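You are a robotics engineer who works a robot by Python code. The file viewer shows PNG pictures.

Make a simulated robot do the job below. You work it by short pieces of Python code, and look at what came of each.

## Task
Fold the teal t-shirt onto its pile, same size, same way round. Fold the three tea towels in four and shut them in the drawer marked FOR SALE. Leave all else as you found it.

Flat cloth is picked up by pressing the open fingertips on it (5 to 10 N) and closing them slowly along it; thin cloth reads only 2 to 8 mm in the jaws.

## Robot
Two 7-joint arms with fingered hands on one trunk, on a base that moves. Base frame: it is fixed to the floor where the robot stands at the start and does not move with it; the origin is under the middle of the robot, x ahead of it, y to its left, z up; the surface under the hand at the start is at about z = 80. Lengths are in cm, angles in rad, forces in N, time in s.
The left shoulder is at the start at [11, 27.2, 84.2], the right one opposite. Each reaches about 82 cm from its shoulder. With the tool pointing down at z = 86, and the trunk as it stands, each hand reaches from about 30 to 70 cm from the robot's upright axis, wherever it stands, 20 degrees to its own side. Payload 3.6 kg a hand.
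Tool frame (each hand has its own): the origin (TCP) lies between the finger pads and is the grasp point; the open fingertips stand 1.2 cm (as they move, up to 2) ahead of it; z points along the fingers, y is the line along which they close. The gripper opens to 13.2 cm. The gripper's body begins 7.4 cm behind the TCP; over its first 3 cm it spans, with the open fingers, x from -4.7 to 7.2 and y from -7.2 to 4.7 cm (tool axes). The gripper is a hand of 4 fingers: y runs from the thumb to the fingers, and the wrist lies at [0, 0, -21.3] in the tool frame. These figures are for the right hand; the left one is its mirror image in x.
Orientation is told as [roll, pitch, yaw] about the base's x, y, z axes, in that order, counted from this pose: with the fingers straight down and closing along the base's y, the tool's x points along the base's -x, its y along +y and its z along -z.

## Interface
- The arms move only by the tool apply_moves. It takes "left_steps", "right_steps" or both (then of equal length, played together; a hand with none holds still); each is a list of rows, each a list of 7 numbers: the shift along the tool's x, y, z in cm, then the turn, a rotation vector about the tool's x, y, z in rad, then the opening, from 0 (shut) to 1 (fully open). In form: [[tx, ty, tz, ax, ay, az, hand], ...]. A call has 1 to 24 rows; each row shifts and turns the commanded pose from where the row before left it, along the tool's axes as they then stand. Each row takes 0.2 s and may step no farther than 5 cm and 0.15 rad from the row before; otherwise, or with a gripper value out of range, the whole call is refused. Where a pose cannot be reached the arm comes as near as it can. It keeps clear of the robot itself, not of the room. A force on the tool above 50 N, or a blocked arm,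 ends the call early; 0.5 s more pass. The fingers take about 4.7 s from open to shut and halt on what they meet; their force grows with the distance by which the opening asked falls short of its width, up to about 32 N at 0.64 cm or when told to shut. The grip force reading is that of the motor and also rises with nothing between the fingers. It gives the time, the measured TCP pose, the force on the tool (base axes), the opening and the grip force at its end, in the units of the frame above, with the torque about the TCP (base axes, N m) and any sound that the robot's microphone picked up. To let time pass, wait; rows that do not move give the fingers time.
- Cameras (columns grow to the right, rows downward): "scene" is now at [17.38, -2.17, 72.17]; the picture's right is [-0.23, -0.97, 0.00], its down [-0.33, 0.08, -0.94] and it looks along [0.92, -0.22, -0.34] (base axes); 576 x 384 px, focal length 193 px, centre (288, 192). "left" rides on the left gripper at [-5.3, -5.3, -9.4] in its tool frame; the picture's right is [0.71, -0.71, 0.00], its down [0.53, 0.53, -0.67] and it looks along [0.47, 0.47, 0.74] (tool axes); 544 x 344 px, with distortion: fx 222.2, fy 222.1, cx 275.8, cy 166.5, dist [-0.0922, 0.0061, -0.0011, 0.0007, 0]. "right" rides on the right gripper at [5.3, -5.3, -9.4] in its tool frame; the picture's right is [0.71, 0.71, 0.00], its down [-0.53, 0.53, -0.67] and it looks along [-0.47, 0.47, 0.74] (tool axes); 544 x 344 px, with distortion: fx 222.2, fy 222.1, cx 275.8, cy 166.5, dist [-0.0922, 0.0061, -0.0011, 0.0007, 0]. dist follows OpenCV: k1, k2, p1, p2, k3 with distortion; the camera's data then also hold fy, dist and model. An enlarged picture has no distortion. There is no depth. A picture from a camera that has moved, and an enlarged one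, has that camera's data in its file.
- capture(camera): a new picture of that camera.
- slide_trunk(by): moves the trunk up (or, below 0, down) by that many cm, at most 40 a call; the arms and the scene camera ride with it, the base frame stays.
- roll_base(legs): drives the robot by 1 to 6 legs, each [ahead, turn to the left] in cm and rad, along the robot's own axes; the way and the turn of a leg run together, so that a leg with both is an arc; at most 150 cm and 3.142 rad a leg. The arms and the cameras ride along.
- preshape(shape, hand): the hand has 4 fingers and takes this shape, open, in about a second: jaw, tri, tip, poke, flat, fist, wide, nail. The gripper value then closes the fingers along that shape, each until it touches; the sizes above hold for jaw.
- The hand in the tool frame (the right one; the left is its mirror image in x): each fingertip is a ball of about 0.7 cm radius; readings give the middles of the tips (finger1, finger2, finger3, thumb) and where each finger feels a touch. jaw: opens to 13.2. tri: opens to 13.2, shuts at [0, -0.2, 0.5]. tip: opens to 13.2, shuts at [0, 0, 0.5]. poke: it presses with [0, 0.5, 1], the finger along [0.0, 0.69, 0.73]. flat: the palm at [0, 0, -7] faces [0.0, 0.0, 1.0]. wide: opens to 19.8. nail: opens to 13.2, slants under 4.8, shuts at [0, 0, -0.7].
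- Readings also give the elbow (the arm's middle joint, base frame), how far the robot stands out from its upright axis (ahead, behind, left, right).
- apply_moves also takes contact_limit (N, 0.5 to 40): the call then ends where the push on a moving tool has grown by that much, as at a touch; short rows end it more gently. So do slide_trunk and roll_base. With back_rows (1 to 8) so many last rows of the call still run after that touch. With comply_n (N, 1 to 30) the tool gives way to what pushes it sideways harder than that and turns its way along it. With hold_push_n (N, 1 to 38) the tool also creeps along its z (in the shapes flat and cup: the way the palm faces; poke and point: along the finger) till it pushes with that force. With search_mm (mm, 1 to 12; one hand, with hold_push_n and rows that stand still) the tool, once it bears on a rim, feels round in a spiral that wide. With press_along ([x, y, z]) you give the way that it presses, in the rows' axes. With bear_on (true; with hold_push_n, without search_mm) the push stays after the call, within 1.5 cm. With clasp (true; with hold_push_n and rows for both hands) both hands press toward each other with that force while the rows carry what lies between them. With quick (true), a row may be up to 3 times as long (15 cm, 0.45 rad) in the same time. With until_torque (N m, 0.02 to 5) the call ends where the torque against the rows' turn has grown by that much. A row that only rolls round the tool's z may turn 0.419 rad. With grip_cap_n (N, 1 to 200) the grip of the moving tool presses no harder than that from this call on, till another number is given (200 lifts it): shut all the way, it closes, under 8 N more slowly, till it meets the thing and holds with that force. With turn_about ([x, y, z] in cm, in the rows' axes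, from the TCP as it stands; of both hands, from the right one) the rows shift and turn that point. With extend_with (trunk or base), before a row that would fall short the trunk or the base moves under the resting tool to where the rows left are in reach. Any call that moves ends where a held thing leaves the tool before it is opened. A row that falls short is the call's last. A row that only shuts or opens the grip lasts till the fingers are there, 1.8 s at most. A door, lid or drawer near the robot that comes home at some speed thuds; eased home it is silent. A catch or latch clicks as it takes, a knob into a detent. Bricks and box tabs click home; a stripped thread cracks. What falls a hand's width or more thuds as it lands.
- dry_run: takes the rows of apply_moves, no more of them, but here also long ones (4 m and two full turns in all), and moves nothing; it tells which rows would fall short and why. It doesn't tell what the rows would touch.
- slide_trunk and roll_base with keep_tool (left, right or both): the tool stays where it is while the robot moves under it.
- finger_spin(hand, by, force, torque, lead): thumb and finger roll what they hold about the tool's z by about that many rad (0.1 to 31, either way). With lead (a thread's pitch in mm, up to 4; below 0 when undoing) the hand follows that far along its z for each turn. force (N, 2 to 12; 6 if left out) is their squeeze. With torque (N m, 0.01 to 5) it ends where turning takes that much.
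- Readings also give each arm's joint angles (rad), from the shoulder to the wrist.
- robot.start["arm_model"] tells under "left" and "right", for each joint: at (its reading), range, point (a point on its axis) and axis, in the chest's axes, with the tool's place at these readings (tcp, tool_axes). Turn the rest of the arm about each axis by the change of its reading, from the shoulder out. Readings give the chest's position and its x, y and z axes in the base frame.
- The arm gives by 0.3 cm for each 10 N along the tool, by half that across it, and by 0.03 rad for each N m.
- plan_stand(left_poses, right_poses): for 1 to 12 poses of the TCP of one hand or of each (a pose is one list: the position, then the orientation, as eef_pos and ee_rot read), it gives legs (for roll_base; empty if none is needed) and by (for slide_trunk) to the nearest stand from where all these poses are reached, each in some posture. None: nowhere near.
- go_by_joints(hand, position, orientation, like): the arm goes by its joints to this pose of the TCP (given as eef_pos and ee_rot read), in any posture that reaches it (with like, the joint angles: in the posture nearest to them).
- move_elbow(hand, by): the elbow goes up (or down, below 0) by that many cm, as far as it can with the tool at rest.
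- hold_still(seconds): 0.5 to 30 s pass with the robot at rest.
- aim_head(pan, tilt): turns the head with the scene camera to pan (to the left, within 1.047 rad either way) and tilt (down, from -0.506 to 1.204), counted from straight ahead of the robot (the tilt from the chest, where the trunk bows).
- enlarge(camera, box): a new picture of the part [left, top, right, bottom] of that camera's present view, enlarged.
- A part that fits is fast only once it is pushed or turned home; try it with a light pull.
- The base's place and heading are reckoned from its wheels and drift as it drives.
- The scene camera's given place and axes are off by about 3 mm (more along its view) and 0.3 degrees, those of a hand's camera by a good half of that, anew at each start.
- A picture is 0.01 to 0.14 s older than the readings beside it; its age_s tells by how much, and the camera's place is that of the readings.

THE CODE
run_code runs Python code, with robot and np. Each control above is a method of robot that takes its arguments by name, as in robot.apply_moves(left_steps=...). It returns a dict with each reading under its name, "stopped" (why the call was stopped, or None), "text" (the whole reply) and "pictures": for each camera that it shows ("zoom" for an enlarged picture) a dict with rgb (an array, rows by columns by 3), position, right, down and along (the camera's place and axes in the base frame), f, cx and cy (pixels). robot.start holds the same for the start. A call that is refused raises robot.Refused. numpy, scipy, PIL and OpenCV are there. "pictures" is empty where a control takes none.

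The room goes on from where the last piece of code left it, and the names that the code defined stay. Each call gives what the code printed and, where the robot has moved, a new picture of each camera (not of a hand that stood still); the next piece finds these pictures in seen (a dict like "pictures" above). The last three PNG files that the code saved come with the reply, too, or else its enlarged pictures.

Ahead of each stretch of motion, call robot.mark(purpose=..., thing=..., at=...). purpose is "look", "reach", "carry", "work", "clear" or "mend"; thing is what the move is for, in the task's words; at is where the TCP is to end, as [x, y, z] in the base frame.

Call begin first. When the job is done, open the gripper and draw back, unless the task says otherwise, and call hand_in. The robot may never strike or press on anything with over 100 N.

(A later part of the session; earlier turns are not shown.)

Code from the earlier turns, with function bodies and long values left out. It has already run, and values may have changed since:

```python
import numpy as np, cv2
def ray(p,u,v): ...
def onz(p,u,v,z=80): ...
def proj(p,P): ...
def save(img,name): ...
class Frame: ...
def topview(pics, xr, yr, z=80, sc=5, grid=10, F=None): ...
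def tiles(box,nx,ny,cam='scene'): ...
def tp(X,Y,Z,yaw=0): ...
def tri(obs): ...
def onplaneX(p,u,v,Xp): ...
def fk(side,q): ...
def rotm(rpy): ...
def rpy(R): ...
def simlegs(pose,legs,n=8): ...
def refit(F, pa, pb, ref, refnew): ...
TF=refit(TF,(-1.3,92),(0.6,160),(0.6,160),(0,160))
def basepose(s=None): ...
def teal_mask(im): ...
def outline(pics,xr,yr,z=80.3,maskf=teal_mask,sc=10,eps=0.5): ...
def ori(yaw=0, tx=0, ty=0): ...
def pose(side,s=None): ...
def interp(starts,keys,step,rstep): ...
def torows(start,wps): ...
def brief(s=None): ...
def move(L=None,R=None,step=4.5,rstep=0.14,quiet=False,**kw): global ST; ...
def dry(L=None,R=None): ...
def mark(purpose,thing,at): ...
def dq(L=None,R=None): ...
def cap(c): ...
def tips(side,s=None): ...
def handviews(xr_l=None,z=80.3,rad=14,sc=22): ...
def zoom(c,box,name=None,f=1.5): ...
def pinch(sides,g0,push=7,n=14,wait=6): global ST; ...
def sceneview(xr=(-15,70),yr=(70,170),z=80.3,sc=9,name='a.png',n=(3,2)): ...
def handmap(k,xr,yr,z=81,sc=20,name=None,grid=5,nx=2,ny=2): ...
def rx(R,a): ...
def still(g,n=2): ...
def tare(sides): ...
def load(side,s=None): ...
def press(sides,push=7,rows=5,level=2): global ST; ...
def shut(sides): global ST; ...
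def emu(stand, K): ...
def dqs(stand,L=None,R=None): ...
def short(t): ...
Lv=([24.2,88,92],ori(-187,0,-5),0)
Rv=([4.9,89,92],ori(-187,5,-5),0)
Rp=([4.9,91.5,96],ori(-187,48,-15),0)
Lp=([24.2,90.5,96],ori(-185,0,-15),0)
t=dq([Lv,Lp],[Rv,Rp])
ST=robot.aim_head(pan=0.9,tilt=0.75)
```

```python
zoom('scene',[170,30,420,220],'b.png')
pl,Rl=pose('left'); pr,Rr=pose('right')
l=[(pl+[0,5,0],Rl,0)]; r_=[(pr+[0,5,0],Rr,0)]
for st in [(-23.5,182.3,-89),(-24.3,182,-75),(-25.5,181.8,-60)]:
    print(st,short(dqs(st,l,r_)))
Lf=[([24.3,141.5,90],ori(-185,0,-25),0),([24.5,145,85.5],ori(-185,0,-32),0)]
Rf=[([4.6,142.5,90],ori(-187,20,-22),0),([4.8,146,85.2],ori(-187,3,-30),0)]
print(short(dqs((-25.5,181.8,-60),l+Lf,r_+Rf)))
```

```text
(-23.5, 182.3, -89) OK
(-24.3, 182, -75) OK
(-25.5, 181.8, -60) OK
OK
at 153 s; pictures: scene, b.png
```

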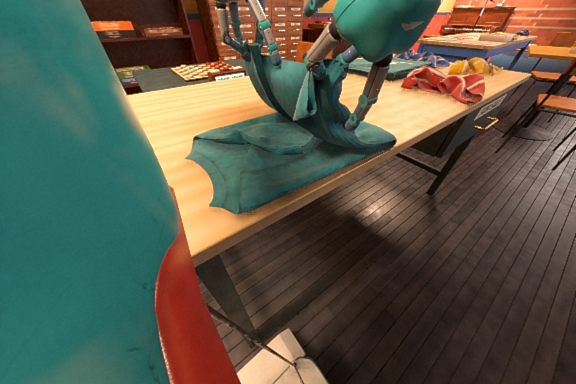

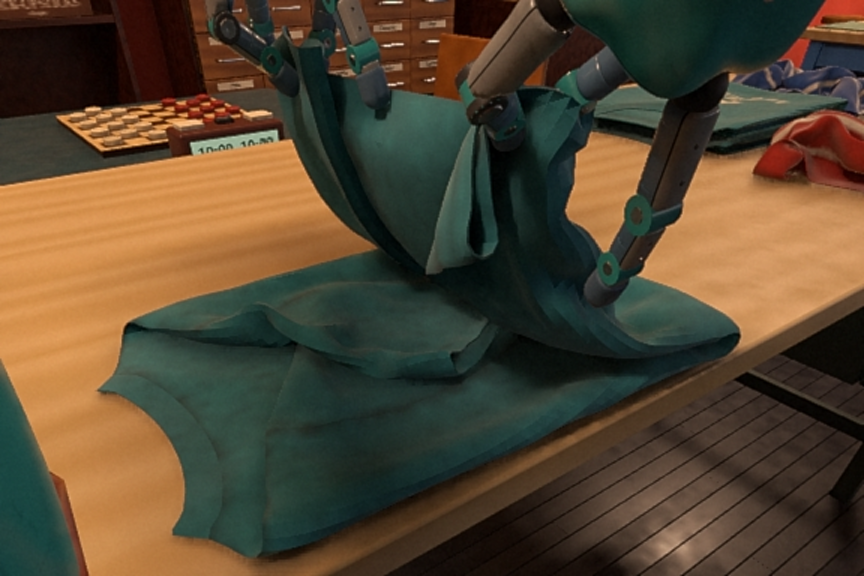

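```python
ST=robot.roll_base(legs=[[-3,0]])
ST=robot.roll_base(legs=[[-12,0],[0,0.5]],keep_tool='both'); brief()
Lf=[([24.3,139.5,90],ori(-185,0,-24),0),([24.6,143.5,86],ori(-185,0,-32),0)]
Rf=[([4.6,140.5,90],ori(-187,22,-22),0),([4.8,144.5,85.8],ori(-187,3,-30),0)]
t=dq(Lf,Rf); print(short(t))
if 'every row' in t and not ST['stopped']:
    move(Lf,Rf,step=2)
    ST=robot.aim_head(pan=0.25,tilt=0.7)
    V=sceneview(z=81,xr=(-10,45),yr=(95,165),sc=12)
    u,v=proj(V[0],TF.w([15,138,83])); zoom('scene',[u-105,v-70,u+105,v+70],'b.png')
```

```text
L [ 23.81 135.89  96.  ] z [ 0.   -0.26 -0.97] y [-0.07 -0.96  0.26] F [ 0.02 -0.14 -0.1 ] w 1.1 gf 31.2 q [ 1.34  0.66 -0.9   1.09  1.28 -1.51  0.04]
R [  4.49 136.57  95.96] z [ 0.74 -0.21 -0.64] y [-0.16 -0.98  0.13] F [ 0.7  -0.41 -0.8 ] w 1.06 gf 31.9 q [ 1.42  0.61 -1.34  1.78  0.79 -0.86  2.36]
base [-25.81 181.01  -1.04] chest z 113.54 t 162.6 stopped None
OK
L [ 24.56 143.48  86.03] z [-0.   -0.53 -0.85] y [-0.09 -0.84  0.53] F [-0.09 -0.94 -0.4 ] w 1.1 gf 32.6 q [ 0.86  0.94 -0.82  1.67  1.07 -1.08  0.2 ]
R [  4.76 144.47  85.74] z [ 0.05 -0.5  -0.87] y [-0.14 -0.86  0.49] F [ 0.41 -0.94 -0.3 ] w 1.03 gf 32.2 q [ 1.62 -0.03 -1.55  1.21  1.11 -1.52  2.28]
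base [-25.81 181.01  -1.04] chest z 113.68 t 164.6 stopped None
   > left joints allow a turn about the tool's z of: [3.491, -3.84]
   > right joints allow a turn about the tool's z of: [1.047, -0.698]
at 166 s; pictures: scene, right, left, a.png, b.png
```

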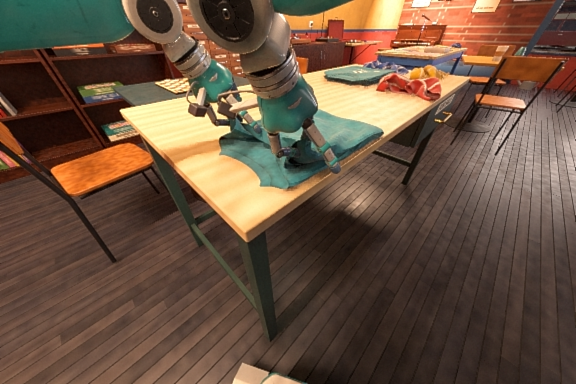

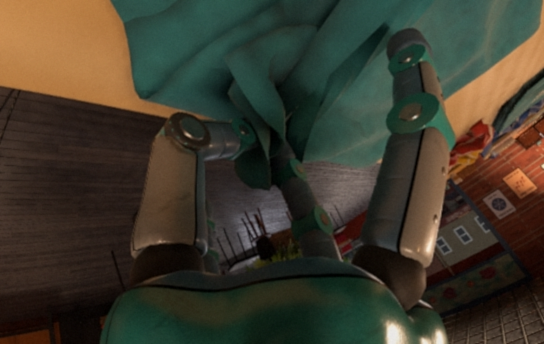

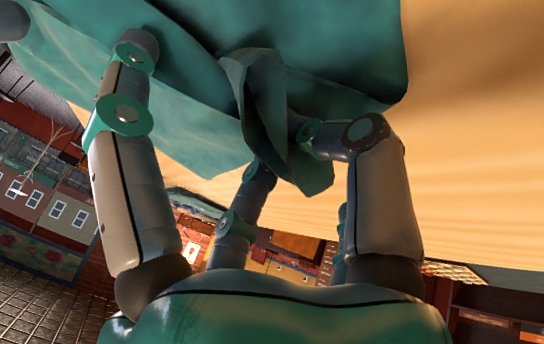

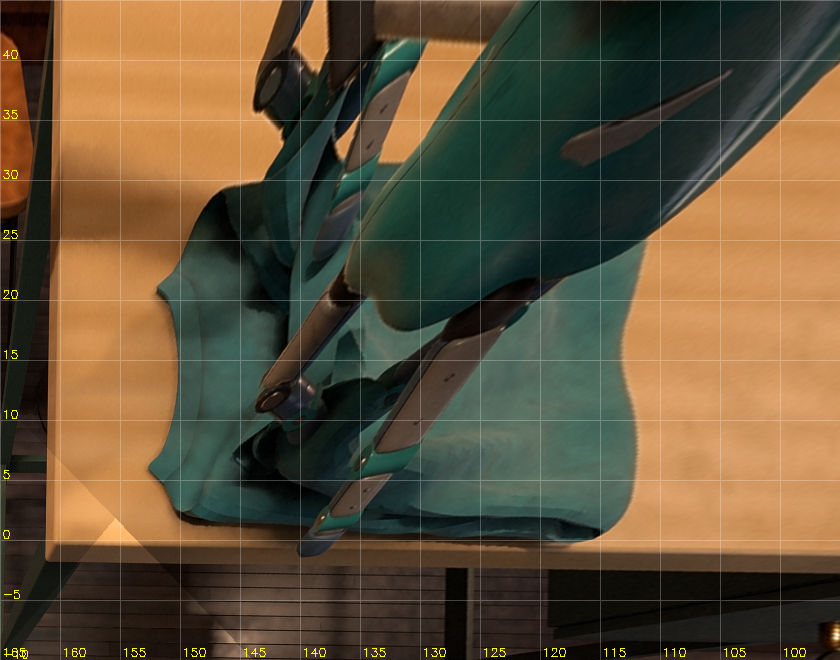

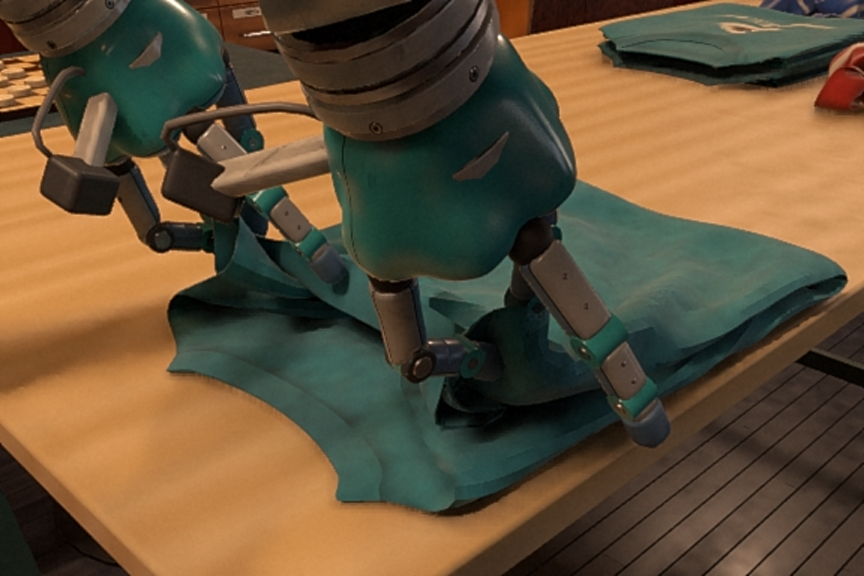

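```python
Lf=[([24.9,146,85],ori(-185,0,-32),0)]
Rf=[([4.6,147,84.8],ori(-187,3,-30),0)]
L2=[([25,148.5,84],ori(-185,0,-18),.22),([25.2,152,83.2],ori(-185,0,-6),.22),([25.2,152.5,88],ori(-185,0,-5),.3),([26,150,98],ori(-180,0,0),.31)]
R2=[([4.5,149.5,84],ori(-187,8,-18),.22),([4.4,152.5,83.6],ori(-187,12,-8),.22),([3,152.5,88],ori(-187,15,-5),.3),([-6,146,98],ori(-165,5,0),.31)]
t=dq(Lf+L2,Rf+R2); print(short(t))
if 'every row' in t:
    move(Lf,Rf,step=1.3,quiet=True)
    mark('clear','teal t-shirt half fold',R2[-1][0])
    ST=robot.apply_moves(left_steps=still(.22,1),right_steps=still(.22,1))
    move(L2,R2,step=2.2)
    V=sceneview(z=81,xr=(-10,45),yr=(95,165),sc=12)
    u,v=proj(V[0],TF.w([15,136,82])); zoom('scene',[u-105,v-70,u+105,v+70],'b.png')
```

```text
OK
L [ 25.96 150.12  97.97] z [ 0. -0. -1.] y [ 0. -1.  0.] F [ 0.72 -0.05 -0.2 ] w 3.95 gf 0.0 q [ 1.24  0.96 -0.87  1.51  1.47 -1.8   0.23]
R [ -6.01 146.1   98.15] z [ 0.08  0.   -1.  ] y [ 0.26 -0.97  0.02] F [ 0.2 -0.4 -0.1] w 4.03 gf 0.0 q [ 1.51  0.47 -1.1   1.75  1.52 -1.66  1.82]
base [-25.81 181.01  -1.04] chest z 113.57 t 172.1 stopped None
   > left joints allow a turn about the tool's z of: [3.142, -2.793]
   > right joints allow a turn about the tool's z of: [1.222, -4.712]
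at 172 s; pictures: scene, right, left, a.png, b.png
```

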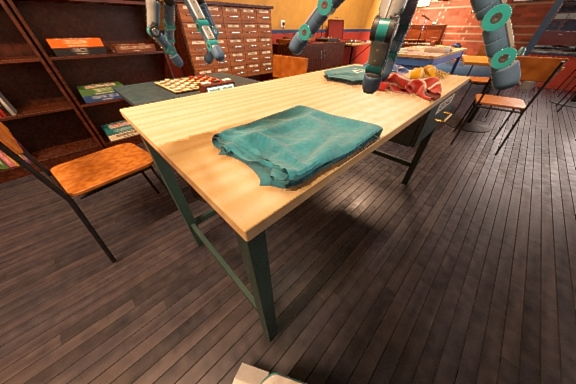

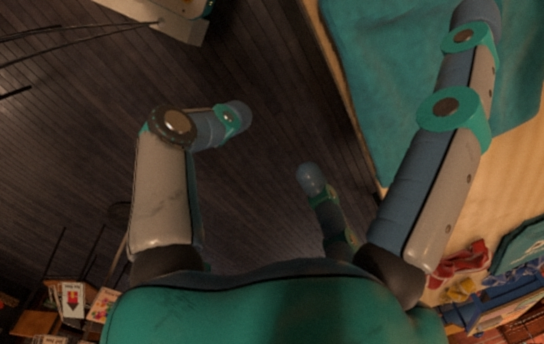

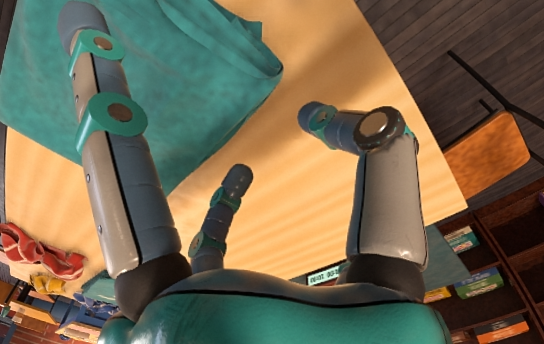

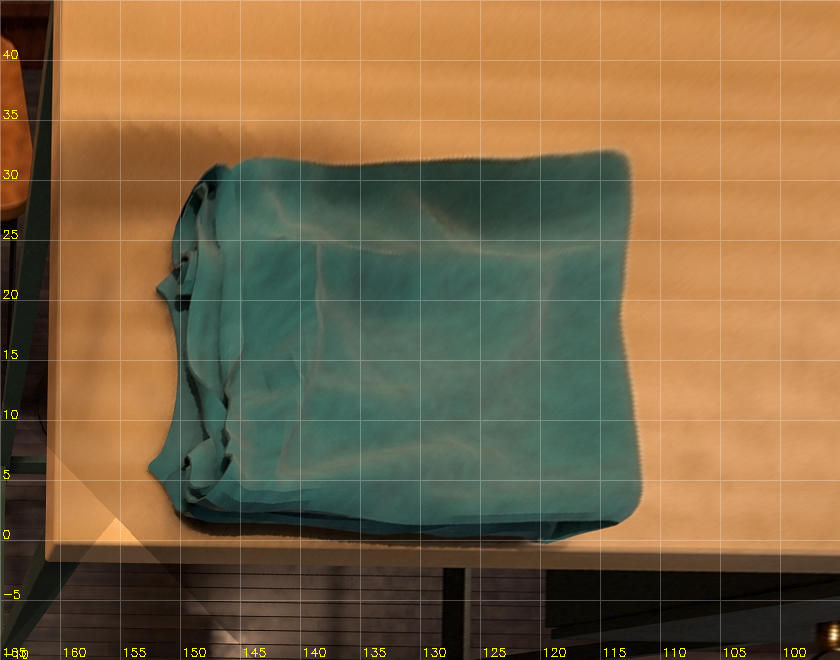

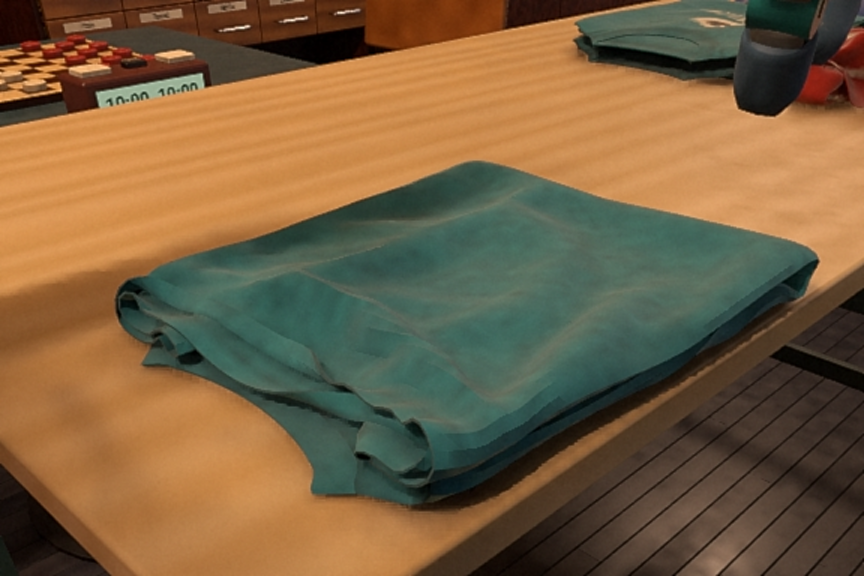

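```python
def simlegs(pose,legs,n=8,c=4.5):
    x,y,h=pose; x+=c*np.cos(h); y+=c*np.sin(h); out=[]
    for a,t in legs:
        for i in range(n*10):
            h+=t/(n*20); x+=a/(n*10)*np.cos(h); y+=a/(n*10)*np.sin(h); h+=t/(n*20)
            if i%10==9: out.append((x-c*np.cos(h),y-c*np.sin(h),h))
    return np.array(out)
def clearance(path):
    # least distance of the base to the table legs, and of the column (radius 19) to the table top
    legs_=[(x,y) for x in (2.5,8) for y in (2.5,8,152,157.5)]; m=1e9; m2=1e9
    for x,y,h in path:
        for lx,ly in legs_:
            dx,dy=lx-x,ly-y; a=dx*np.cos(h)+dy*np.sin(h); b=-dx*np.sin(h)+dy*np.cos(h)
            m=min(m,np.hypot(max(abs(a)-26,0),max(abs(b)-21.5,0)))
        m2=min(m2,np.hypot(max(-x,0),max(y-160,-y,0)))
    return round(m,1),round(m2,1)
legs=[[0,-0.95],[29,0],[22,1.99],[6,0]]
p_=simlegs(basepose(),legs); print(p_[7::8],clearance(p_))
```

```text
[[-21.7  181.23  -1.99]
 [-33.58 154.78  -1.99]
 [-29.87 135.1   -0.  ]
 [-23.87 135.08  -0.  ]] (np.float64(0.3), np.float64(23.9))
at 172 s; pictures: none, as the robot has not moved
```

```python
legs=[[0,-0.95],[34,0],[22,1.99],[6,0]]
p_=simlegs(basepose(),legs); print(p_[7::8],clearance(p_))
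mark('reach','folded teal t-shirt, far long edge',[27,121,83])
ST=robot.roll_base(legs=legs); brief()
ST=robot.aim_head(pan=0,tilt=0.7)
V=sceneview(z=82,xr=(-10,45),yr=(100,165),sc=12)
```

```text
[[-21.7  181.23  -1.99]
 [-35.63 150.22  -1.99]
 [-31.92 130.54  -0.  ]
 [-25.92 130.52  -0.  ]] (np.float64(2.4), np.float64(25.9))
L [ 29.12 157.38  97.94] z [ 0. -0. -1.] y [ 0.85 -0.53  0.  ] F [ 0.18 -0.26 -0.1 ] w 3.95 gf 0.0 q [ 1.24  0.96 -0.87  1.5   1.47 -1.8   0.23]
R [ 15.61 128.2   98.1 ] z [ 0.04  0.08 -1.  ] y [ 0.95 -0.3   0.02] F [ 0.28 -0.46  0.1 ] w 4.03 gf 0.0 q [ 1.51  0.46 -1.1   1.74  1.52 -1.66  1.83]
base [-24.42 130.14  -0.04] chest z 113.55 t 182.9 stopped None
   > cut short: leg 3
at 184 s; pictures: scene, right, left, a.png
```

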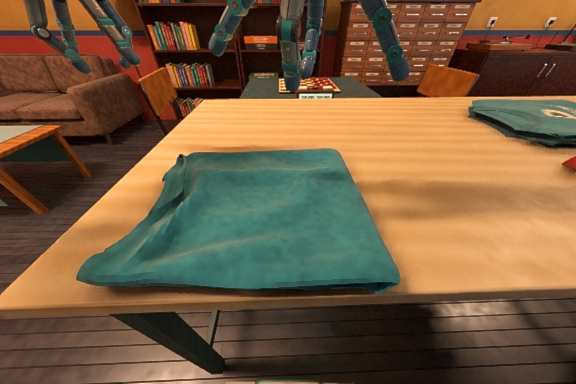

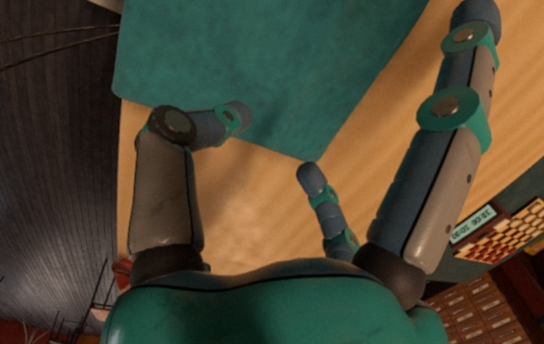

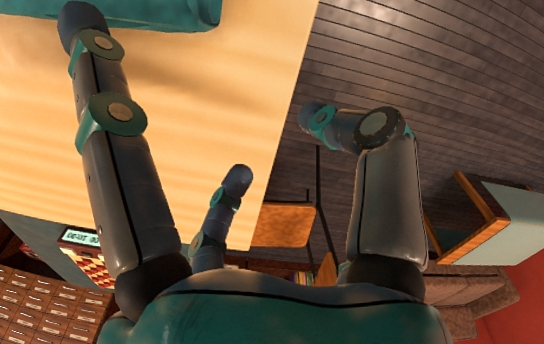

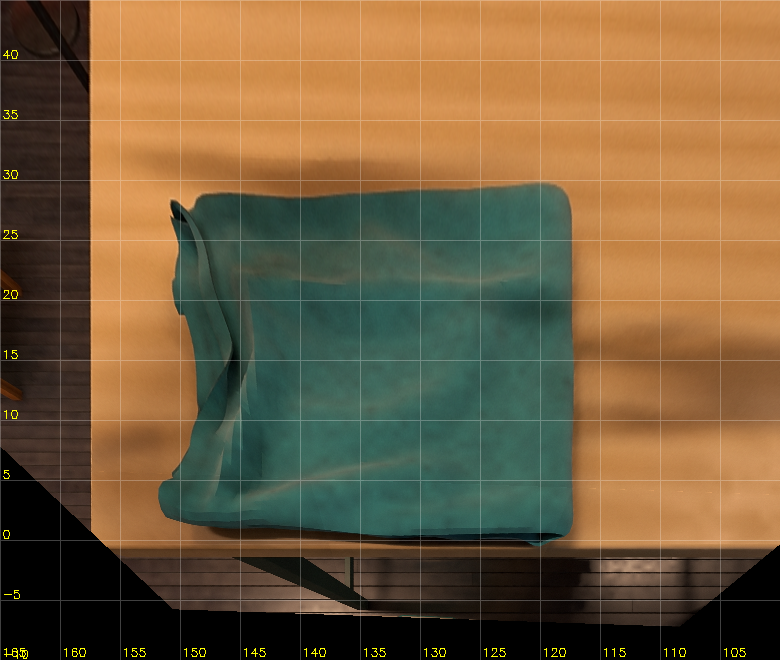

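```python
L=[([28,149,92],ori(-100),.41),([27.1,145,87],ori(-97),.41)]
R=[([24,122,92],ori(-100),.41),([27.6,122.5,87],ori(-97),.41)]
t=dq(L,R); print(short(t))
if 'every row' in t:
    move(L,R)
    save(handviews(z=81.2,rad=10,sc=30),'a.png')
```

```text
OK
L [ 27.12 145.05  86.93] z [-0.  0. -1.] y [ 0.99 -0.12 -0.  ] F [ 0.4  0.2 -0.1] w 5.32 gf 0.0 q [ 1.16  0.65 -0.98  1.49  1.26 -1.68  0.9 ]
R [ 27.64 122.54  87.03] z [ 0. -0. -1.] y [ 0.99 -0.12  0.  ] F [ 0.42 -0.44 -0.1 ] w 5.4 gf 0.2 q [ 1.4   0.39 -1.22  1.2   1.4  -1.54  1.15]
base [-24.45 130.12  -0.04] chest z 113.53 t 185.9 stopped None
   > left joints allow a turn about the tool's z of: [3.84, -2.269]
   > right joints allow a turn about the tool's z of: [1.92, -4.014]
at 186 s; pictures: scene, right, left, a.png
```

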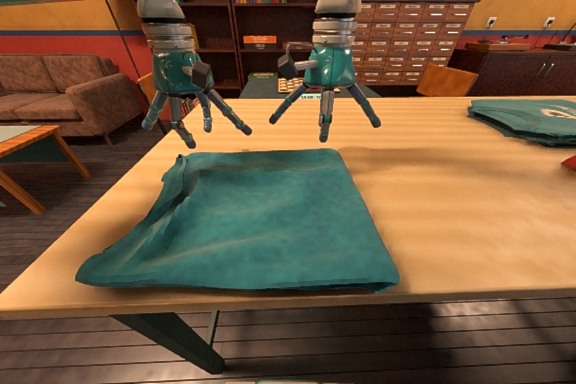

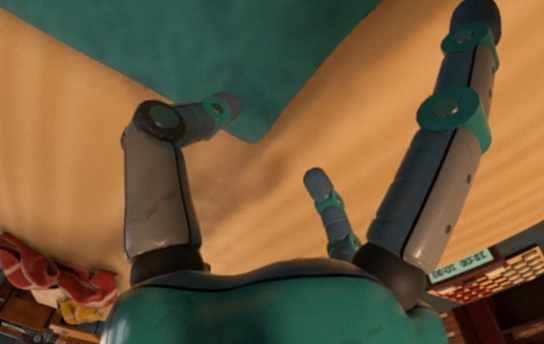

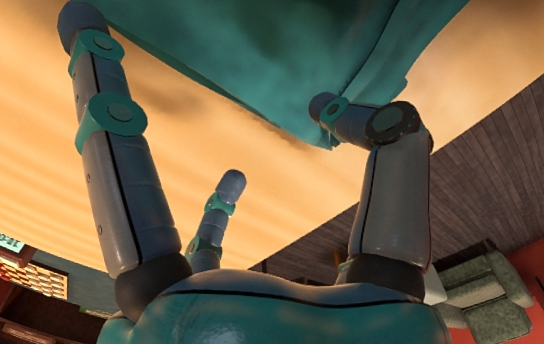

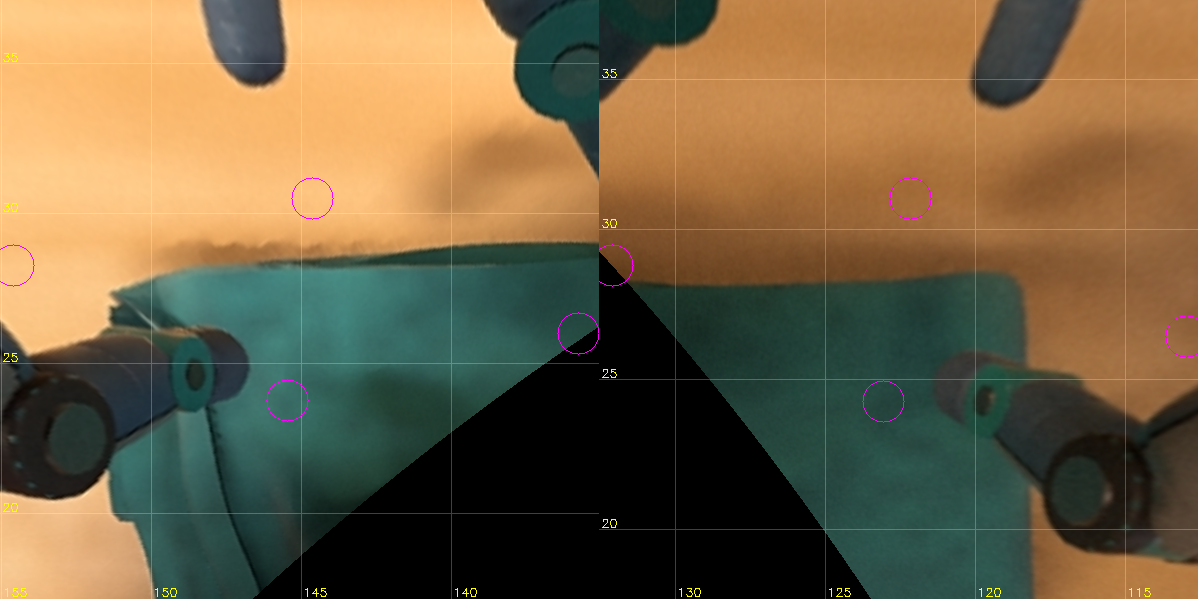

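```python
move(L=[([26.5,144.5,84.5],rx(ori(-97),.07),.41),([26.5,144.5,82.6],rx(ori(-97),.08),.41)],R=[([26.3,123,84.5],rx(ori(-97),.07),.41),([26.3,123,82.3],rx(ori(-97),.08),.41)],step=2,quiet=True)
tare(['left','right']); press(['left','right'],rows=8,push=8,level=3)
```

```text
press left f 7.4 y -1.94 x -0.29 h 3.4 z 81.66
 press right f 7.4 y -3.98 x 0.86 h 3.4 z 81.28
 press left f 8.3 y -0.67 x -0.68 h 3.4 z 81.65
 press right f 8.9 y -1.73 x 0.43 h 3.4 z 81.27
at 190 s; pictures: scene, right, left
```

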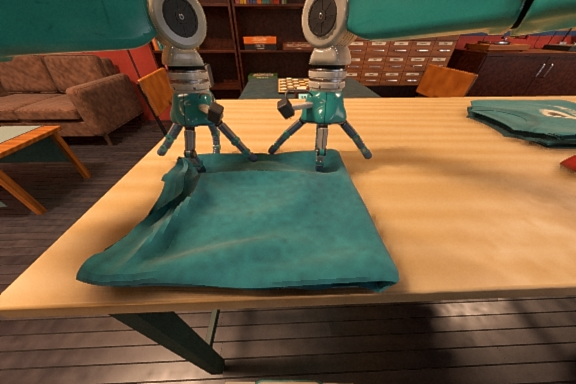

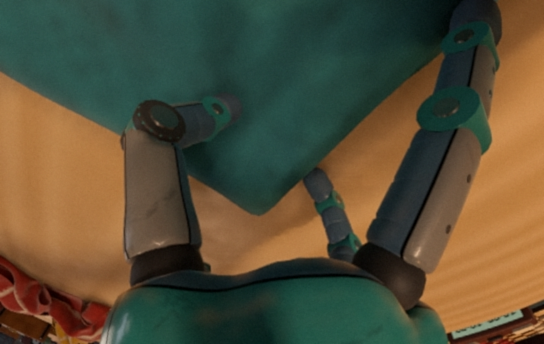

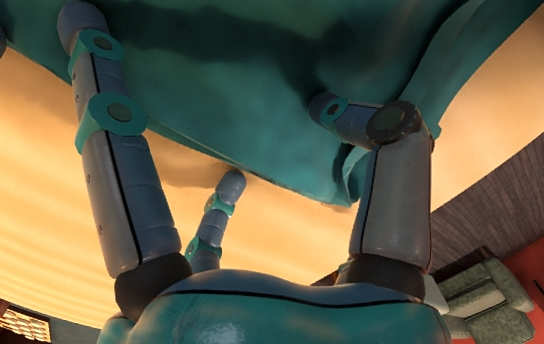

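```python
shut(['left','right'])
mark('carry','folded teal t-shirt',[22,123,112])
move(L=[([26,144.5,87],ori(-97,3),0)],R=[([25.8,123,86.8],ori(-97,3),0)],step=1.2)
zoom('left',[160,70,400,230],'a.png');zoom('right',[150,70,390,230],'b.png');zoom('scene',[140,80,400,230],'c.png');
```

```text
L [ 26.35 144.49  81.53] z [-0.1   0.01 -0.99] y [ 0.99 -0.12 -0.1 ] F [-0.51 -1.5   4.5 ] w 1.98 gf 31.7 q [ 1.11  0.57 -1.02  1.34  1.26 -1.65  0.82]
R [ 26.06 123.22  81.23] z [-0.1   0.02 -0.99] y [ 0.99 -0.12 -0.1 ] F [-1.33  0.89  7.5 ] w 2.05 gf 32.4 q [ 1.31  0.31 -1.23  1.06  1.41 -1.51  1.06]
base [-24.45 130.12  -0.04] chest z 113.55 t 193.8 stopped None
   > left joints allow a turn about the tool's z of: [3.84, -2.443]
   > right joints allow a turn about the tool's z of: [1.92, -4.014]
left [[-8.73, 0.01, -0.18], [-0.05, -0.85, 0.0], [7.99, 0.0, 0.22], [-0.04, -2.61, 0.33]]
right [[8.68, -0.05, -0.14], [0.01, -1.09, 0.04], [-8.0, 0.06, 0.09], [0.03, -2.77, 0.33]]
L [ 26.06 144.54  86.75] z [ 0.06  0.   -1.  ] y [ 0.99 -0.12  0.06] F [-0.44 -2.56 -0.6 ] w 1.94 gf 32.4 q [ 1.13  0.67 -0.97  1.6   1.21 -1.67  0.96]
R [ 25.95 122.95  86.48] z [ 0.06 -0.   -1.  ] y [ 0.99 -0.13  0.06] F [ 0.41  2.84 -0.5 ] w 1.98 gf 32.5 q [ 1.36  0.43 -1.21  1.35  1.32 -1.53  1.26]
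base [-24.44 130.11  -0.04] chest z 113.56 t 195.5 stopped None
   > left joints allow a turn about the tool's z of: [4.014, -2.269]
   > right joints allow a turn about the tool's z of: [1.745, -4.189]
at 196 s; pictures: scene, right, left, a.png, b.png, c.png
```

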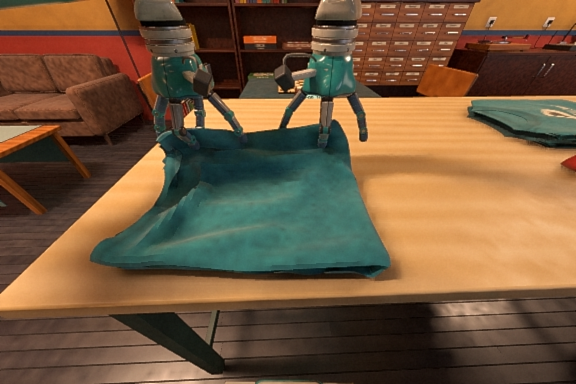

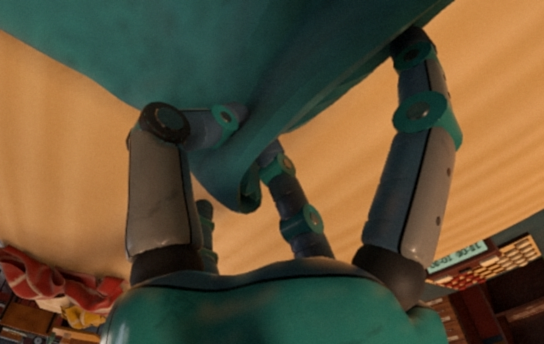

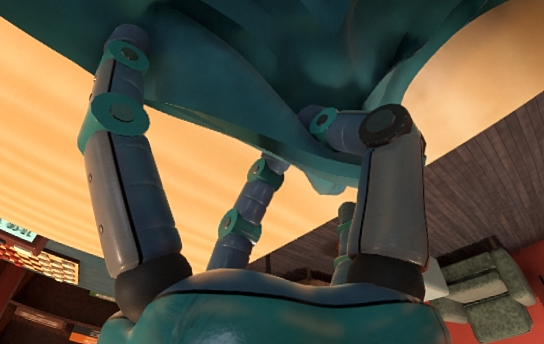

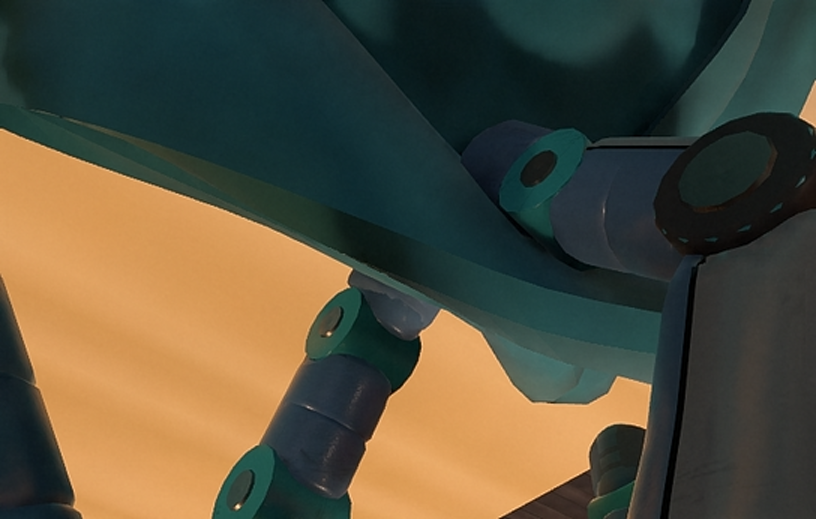

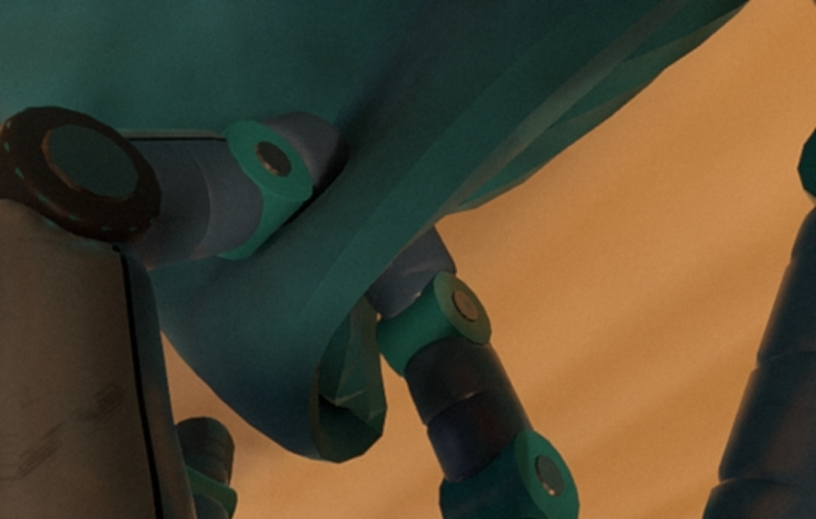

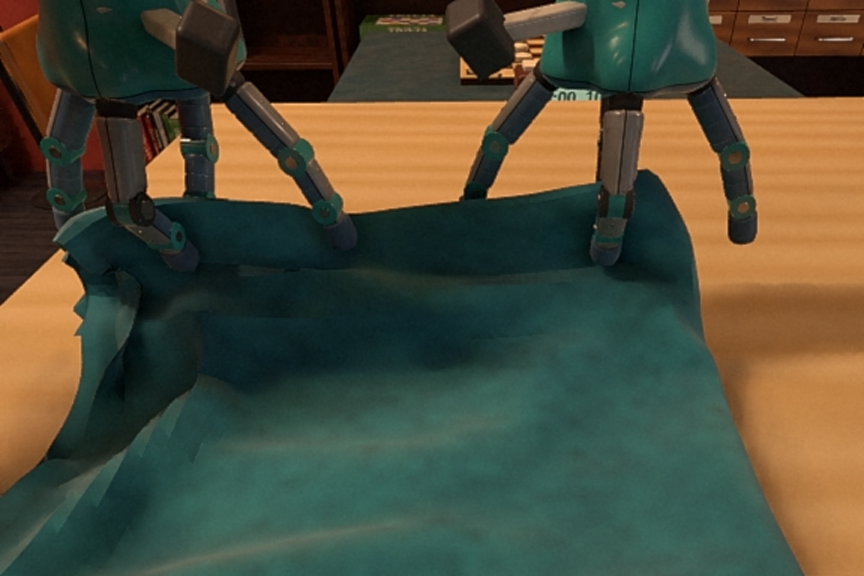

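```python
L=[([23,144.3,97],ori(-95,6),0),([19,144.2,107],ori(-94,12),0),([22,144.2,117],ori(-93,28),0)]
R=[([23,123.2,96.8],ori(-95,6),0),([19,123.2,106.8],ori(-94,12),0),([22,123.2,116.8],ori(-93,28),0)]
t=dq(L,R); print(short(t))
if 'every row' in t:
    move(L,R,step=2.2)
    zoom('scene',[100,0,476,250],'c.png');
legs=[[-20,-0.75],[12,-0.8],[57,0],[23,1.59]]
p_=simlegs(basepose(),legs); print(p_[7::8],clearance(p_))
```

```text
OK
L [ 21.95 144.11 116.95] z [ 0.47  0.   -0.88] y [ 0.88 -0.05  0.47] F [-0.02 -0.36 -0.8 ] w 1.94 gf 31.8 q [ 1.79  0.98 -1.    1.94  1.55 -1.77  1.33]
R [ 22.04 123.19 116.77] z [ 0.47 -0.   -0.88] y [ 0.88 -0.05  0.47] F [ 0.46  0.28 -1.3 ] w 1.86 gf 32.3 q [ 1.9   0.69 -1.08  1.73  1.5  -1.73  1.45]
base [-24.45 130.12  -0.04] chest z 113.56 t 202.9 stopped None
   > left joints allow a turn about the tool's z of: [4.189, -1.571]
   > right joints allow a turn about the tool's z of: [1.571, -4.363]
[[-41.02 140.98  -0.79]
 [-33.41 131.45  -1.59]
 [-34.38  74.46  -1.59]
 [-24.47  55.23   0.  ]] (np.float64(3.4), np.float64(24.5))
at 203 s; pictures: scene, right, left, c.png
```

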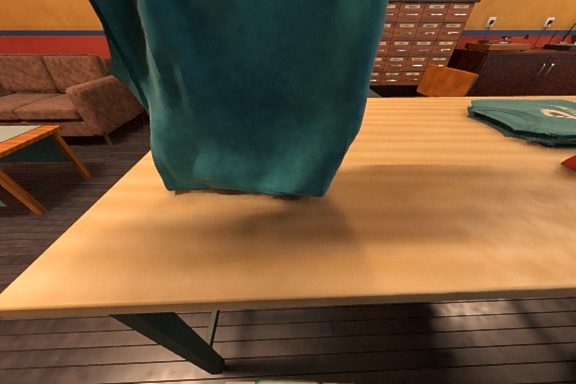

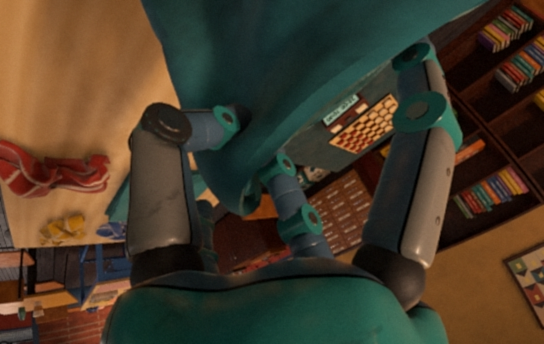

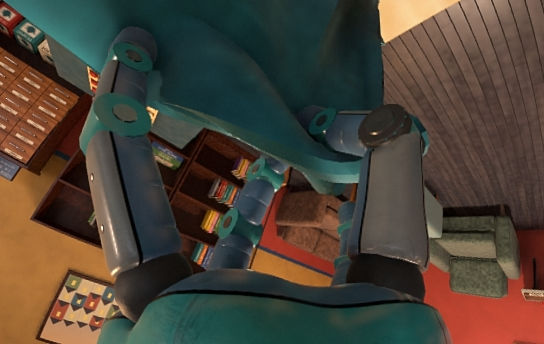

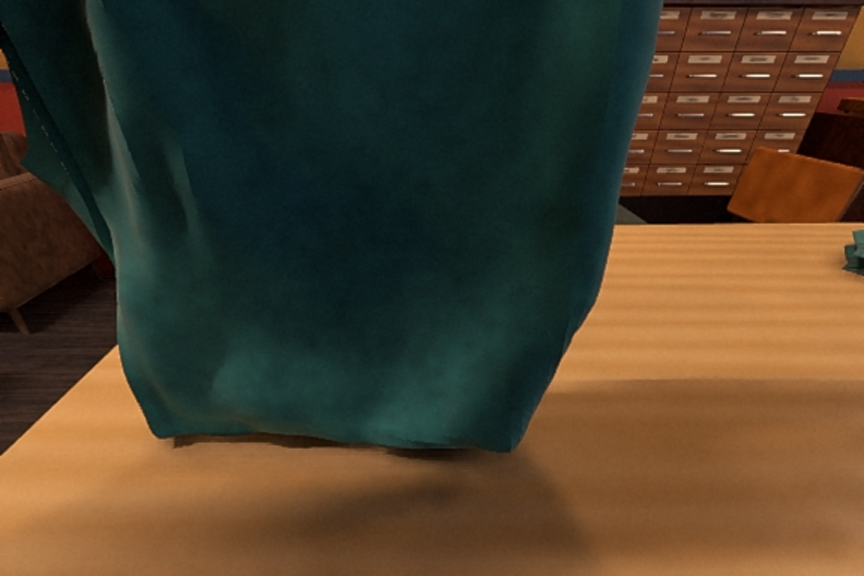

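```python
p=cap('scene')
for uv in [(167,191),(250,194),(323,197)]: print(TF.t(onz(p,*uv)), onplaneX(p,*uv,20))
zoom('scene',[80,20,230,210],'a.png');zoom('scene',[150,140,360,230],'b.png');zoom('left',[130,0,420,190],'c.png');
```

```text
[ 18.66 149.91  80.  ] [ 20.   150.92  78.91]
[ 17.31 135.16  80.  ] [ 20.   135.76  77.69]
[ 16.06 122.64  80.  ] [ 20.   121.53  76.46]
at 206 s; pictures: a.png, b.png, c.png
```

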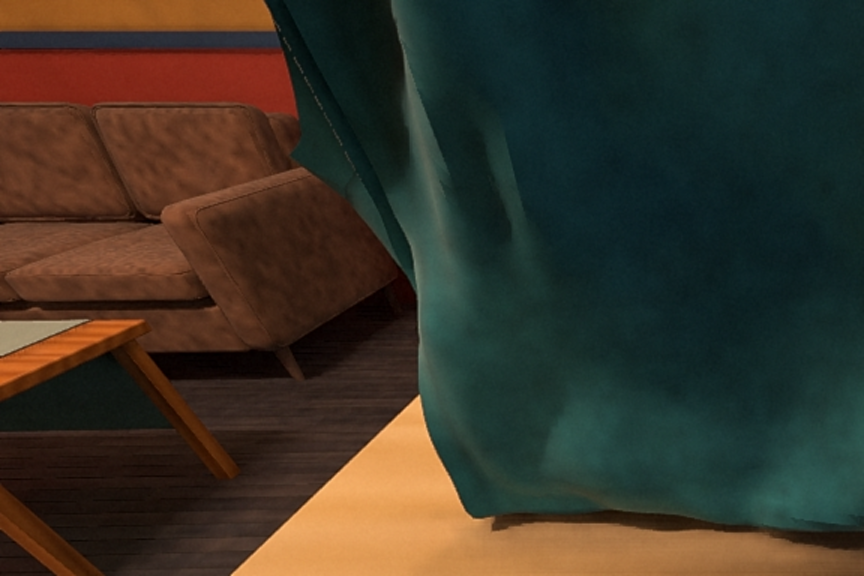

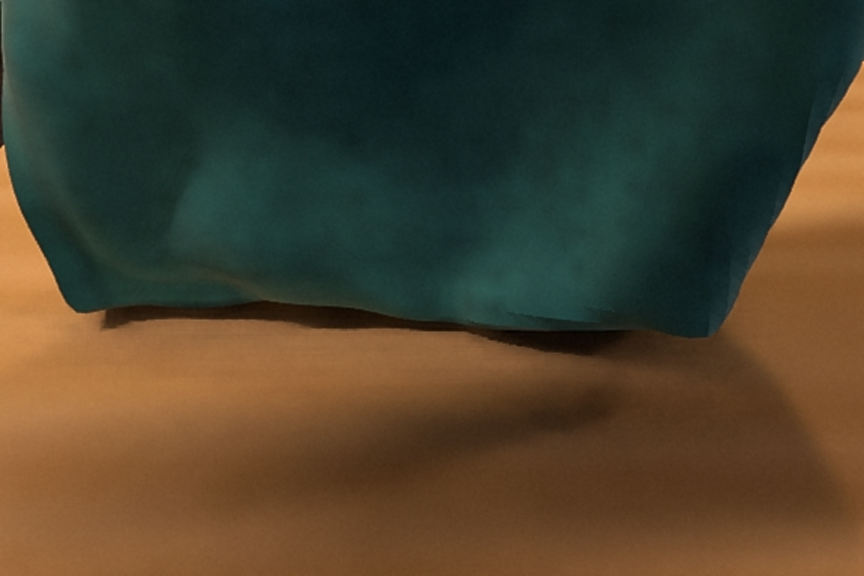

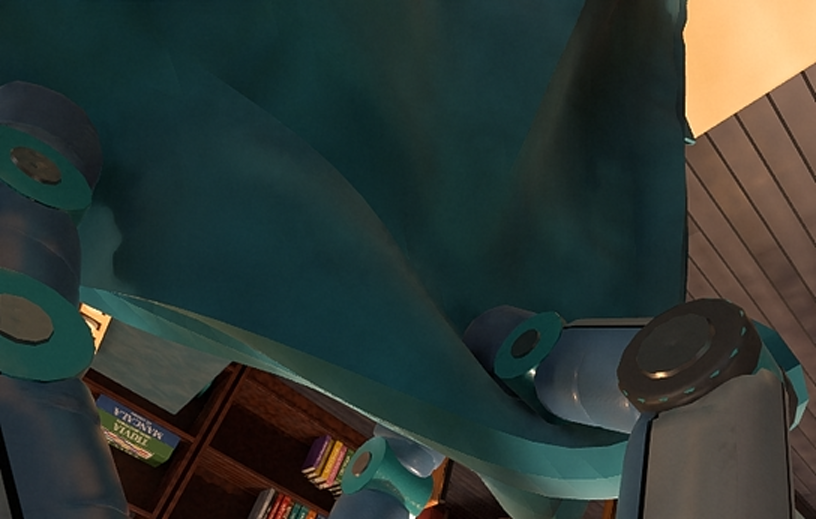

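```python
ST=robot.slide_trunk(by=12); brief()
pl,Rl=pose('left'); pr,Rr=pose('right')
L=[([26,pl[1],141],ori(-93,50),0)]; R=[([26,pr[1],140.8],ori(-93,50),0)]
t=dq(L,R); print(short(t))
if 'every row' in t:
    move(L,R,step=2)
    p=cap('scene'); zoom('scene',[100,0,476,250],'c.png');
```

```text
L [ 22.04 144.07 128.81] z [ 0.47  0.   -0.88] y [ 0.88 -0.05  0.47] F [-0.21 -0.6  -1.3 ] w 1.94 gf 31.7 q [ 1.62  0.87 -0.81  1.91  1.43 -1.93  1.3 ]
R [ 22.12 123.2  128.67] z [ 0.47  0.   -0.88] y [ 0.88 -0.05  0.47] F [ 0.72  0.45 -0.7 ] w 1.86 gf 32.1 q [ 1.71  0.56 -0.85  1.7   1.32 -1.93  1.4 ]
base [-24.45 130.12  -0.04] chest z 125.61 t 209.8 stopped None
OK
L [ 25.95 144.08 141.09] z [ 0.77  0.   -0.64] y [ 0.64 -0.05  0.77] F [-0.21 -0.6  -0.9 ] w 1.9 gf 32.2 q [ 1.91  0.96 -0.97  1.82  1.29 -1.75  1.19]
R [ 25.9  123.23 140.84] z [ 0.76  0.   -0.65] y [ 0.64 -0.05  0.76] F [ 0.8   0.39 -0.9 ] w 1.6 gf 31.6 q [ 1.99  0.68 -1.02  1.62  1.23 -1.72  1.32]
base [-24.45 130.12  -0.04] chest z 125.6 t 212.4 stopped None
   > left joints allow a turn about the tool's z of: [4.189, -1.92]
   > right joints allow a turn about the tool's z of: [1.745, -4.363]
at 213 s; pictures: scene, right, left, c.png
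```

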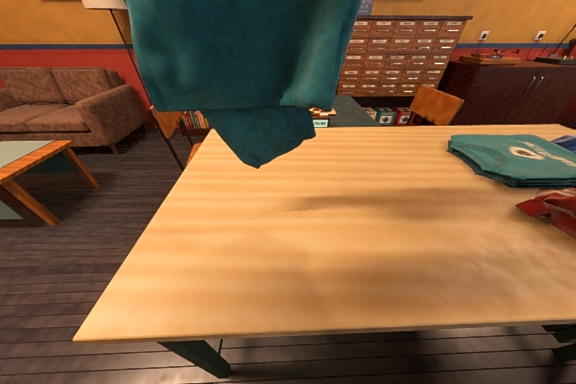

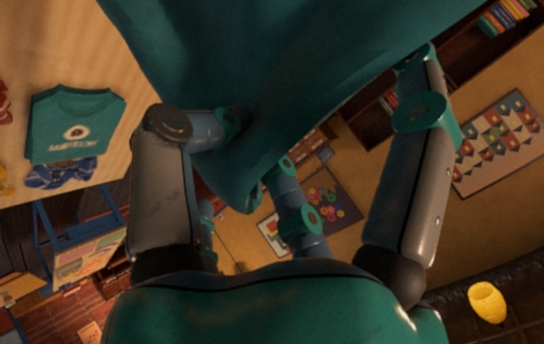

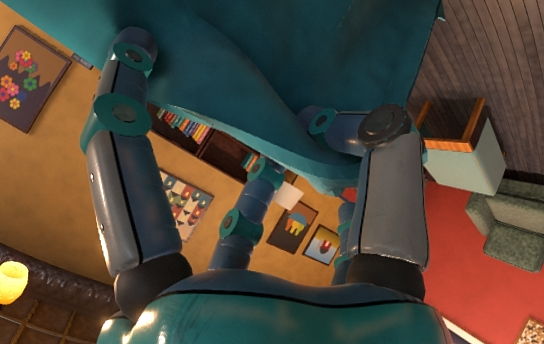

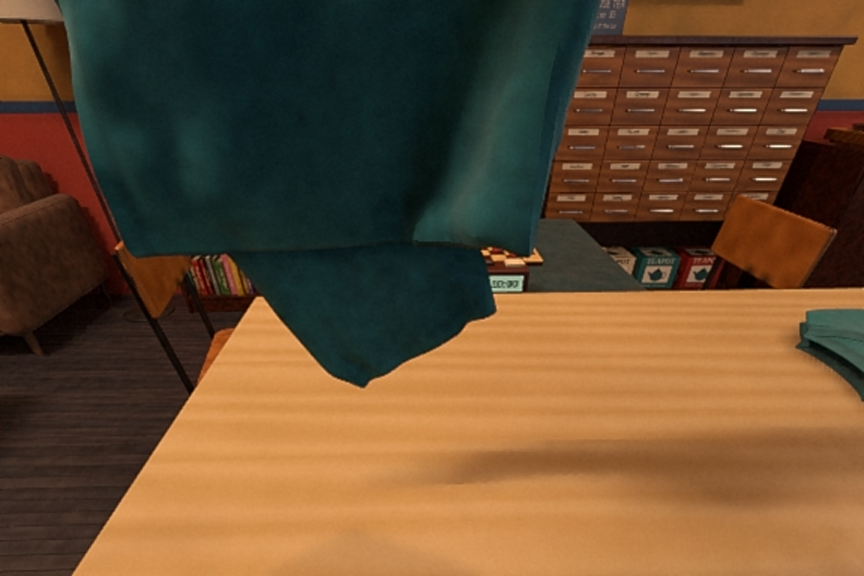

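```python
p=cap('scene')
for Xp in (24,26,28):
    print(Xp,[onplaneX(p,*uv,Xp) for uv in [(157,111),(250,108),(330,111),(258,167),(315,136)]])
zoom('right',[150,70,390,230],'b.png'); zoom('left',[160,70,400,230],'a.png');
legs=[[-22,-0.75],[12,-0.8],[60,0],[23,1.59]]
p_=simlegs(basepose(),legs); print(p_[7::8],clearance(p_))
```

```text
24 [array([ 24.  , 149.07, 104.19]), array([ 24.  , 134.38, 104.48]), array([ 24.  , 121.45, 103.87]), array([ 24.  , 134.22,  93.37]), array([ 24.  , 123.53,  99.61])]
26 [array([ 26.  , 150.28, 103.57]), array([ 26.  , 134.68, 103.88]), array([ 26.  , 120.95, 103.23]), array([ 26.  , 134.51,  92.09]), array([ 26.  , 123.16,  98.71])]
28 [array([ 28.  , 151.48, 102.96]), array([ 28.  , 134.98, 103.29]), array([ 28.  , 120.46, 102.6 ]), array([ 28. , 134.8,  90.8]), array([ 28.  , 122.79,  97.81])]
[[-42.81 141.76  -0.79]
 [-35.2  132.23  -1.59]
 [-36.22  72.24  -1.59]
 [-26.31  53.02   0.  ]] (np.float64(3.5), np.float64(26.3))
at 214 s; pictures: b.png, a.png
```

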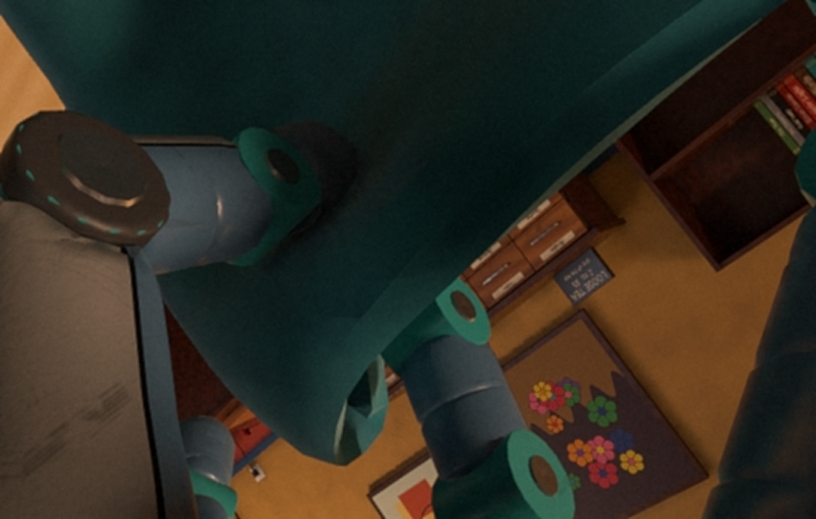

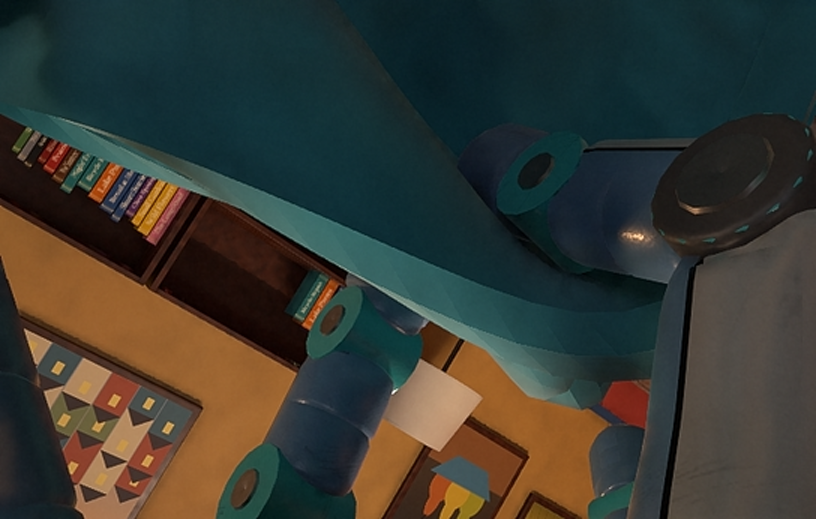

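```python
mark('carry','folded teal t-shirt onto its pile',[34,40,88])
ST=robot.roll_base(legs=legs); brief()
V=sceneview(z=80,xr=(-10,85),yr=(-10,100),sc=9)
```

```text
L [ 23.12  61.75 141.13] z [ 0.77  0.01 -0.64] y [ 0.64 -0.04  0.77] F [ 0.21 -0.54 -1.2 ] w 1.9 gf 31.8 q [ 1.91  0.97 -0.96  1.82  1.29 -1.76  1.18]
R [ 23.31  40.86 140.86] z [ 0.77  0.01 -0.64] y [ 0.64 -0.04  0.76] F [ 0.66  0.37 -1.  ] w 1.6 gf 31.7 q [ 1.99  0.68 -1.01  1.62  1.22 -1.73  1.32]
base [-27.29  46.95  -0.02] chest z 125.59 t 225.9 stopped None
   > cut short: leg 4
at 227 s; pictures: scene, right, left, a.png
```

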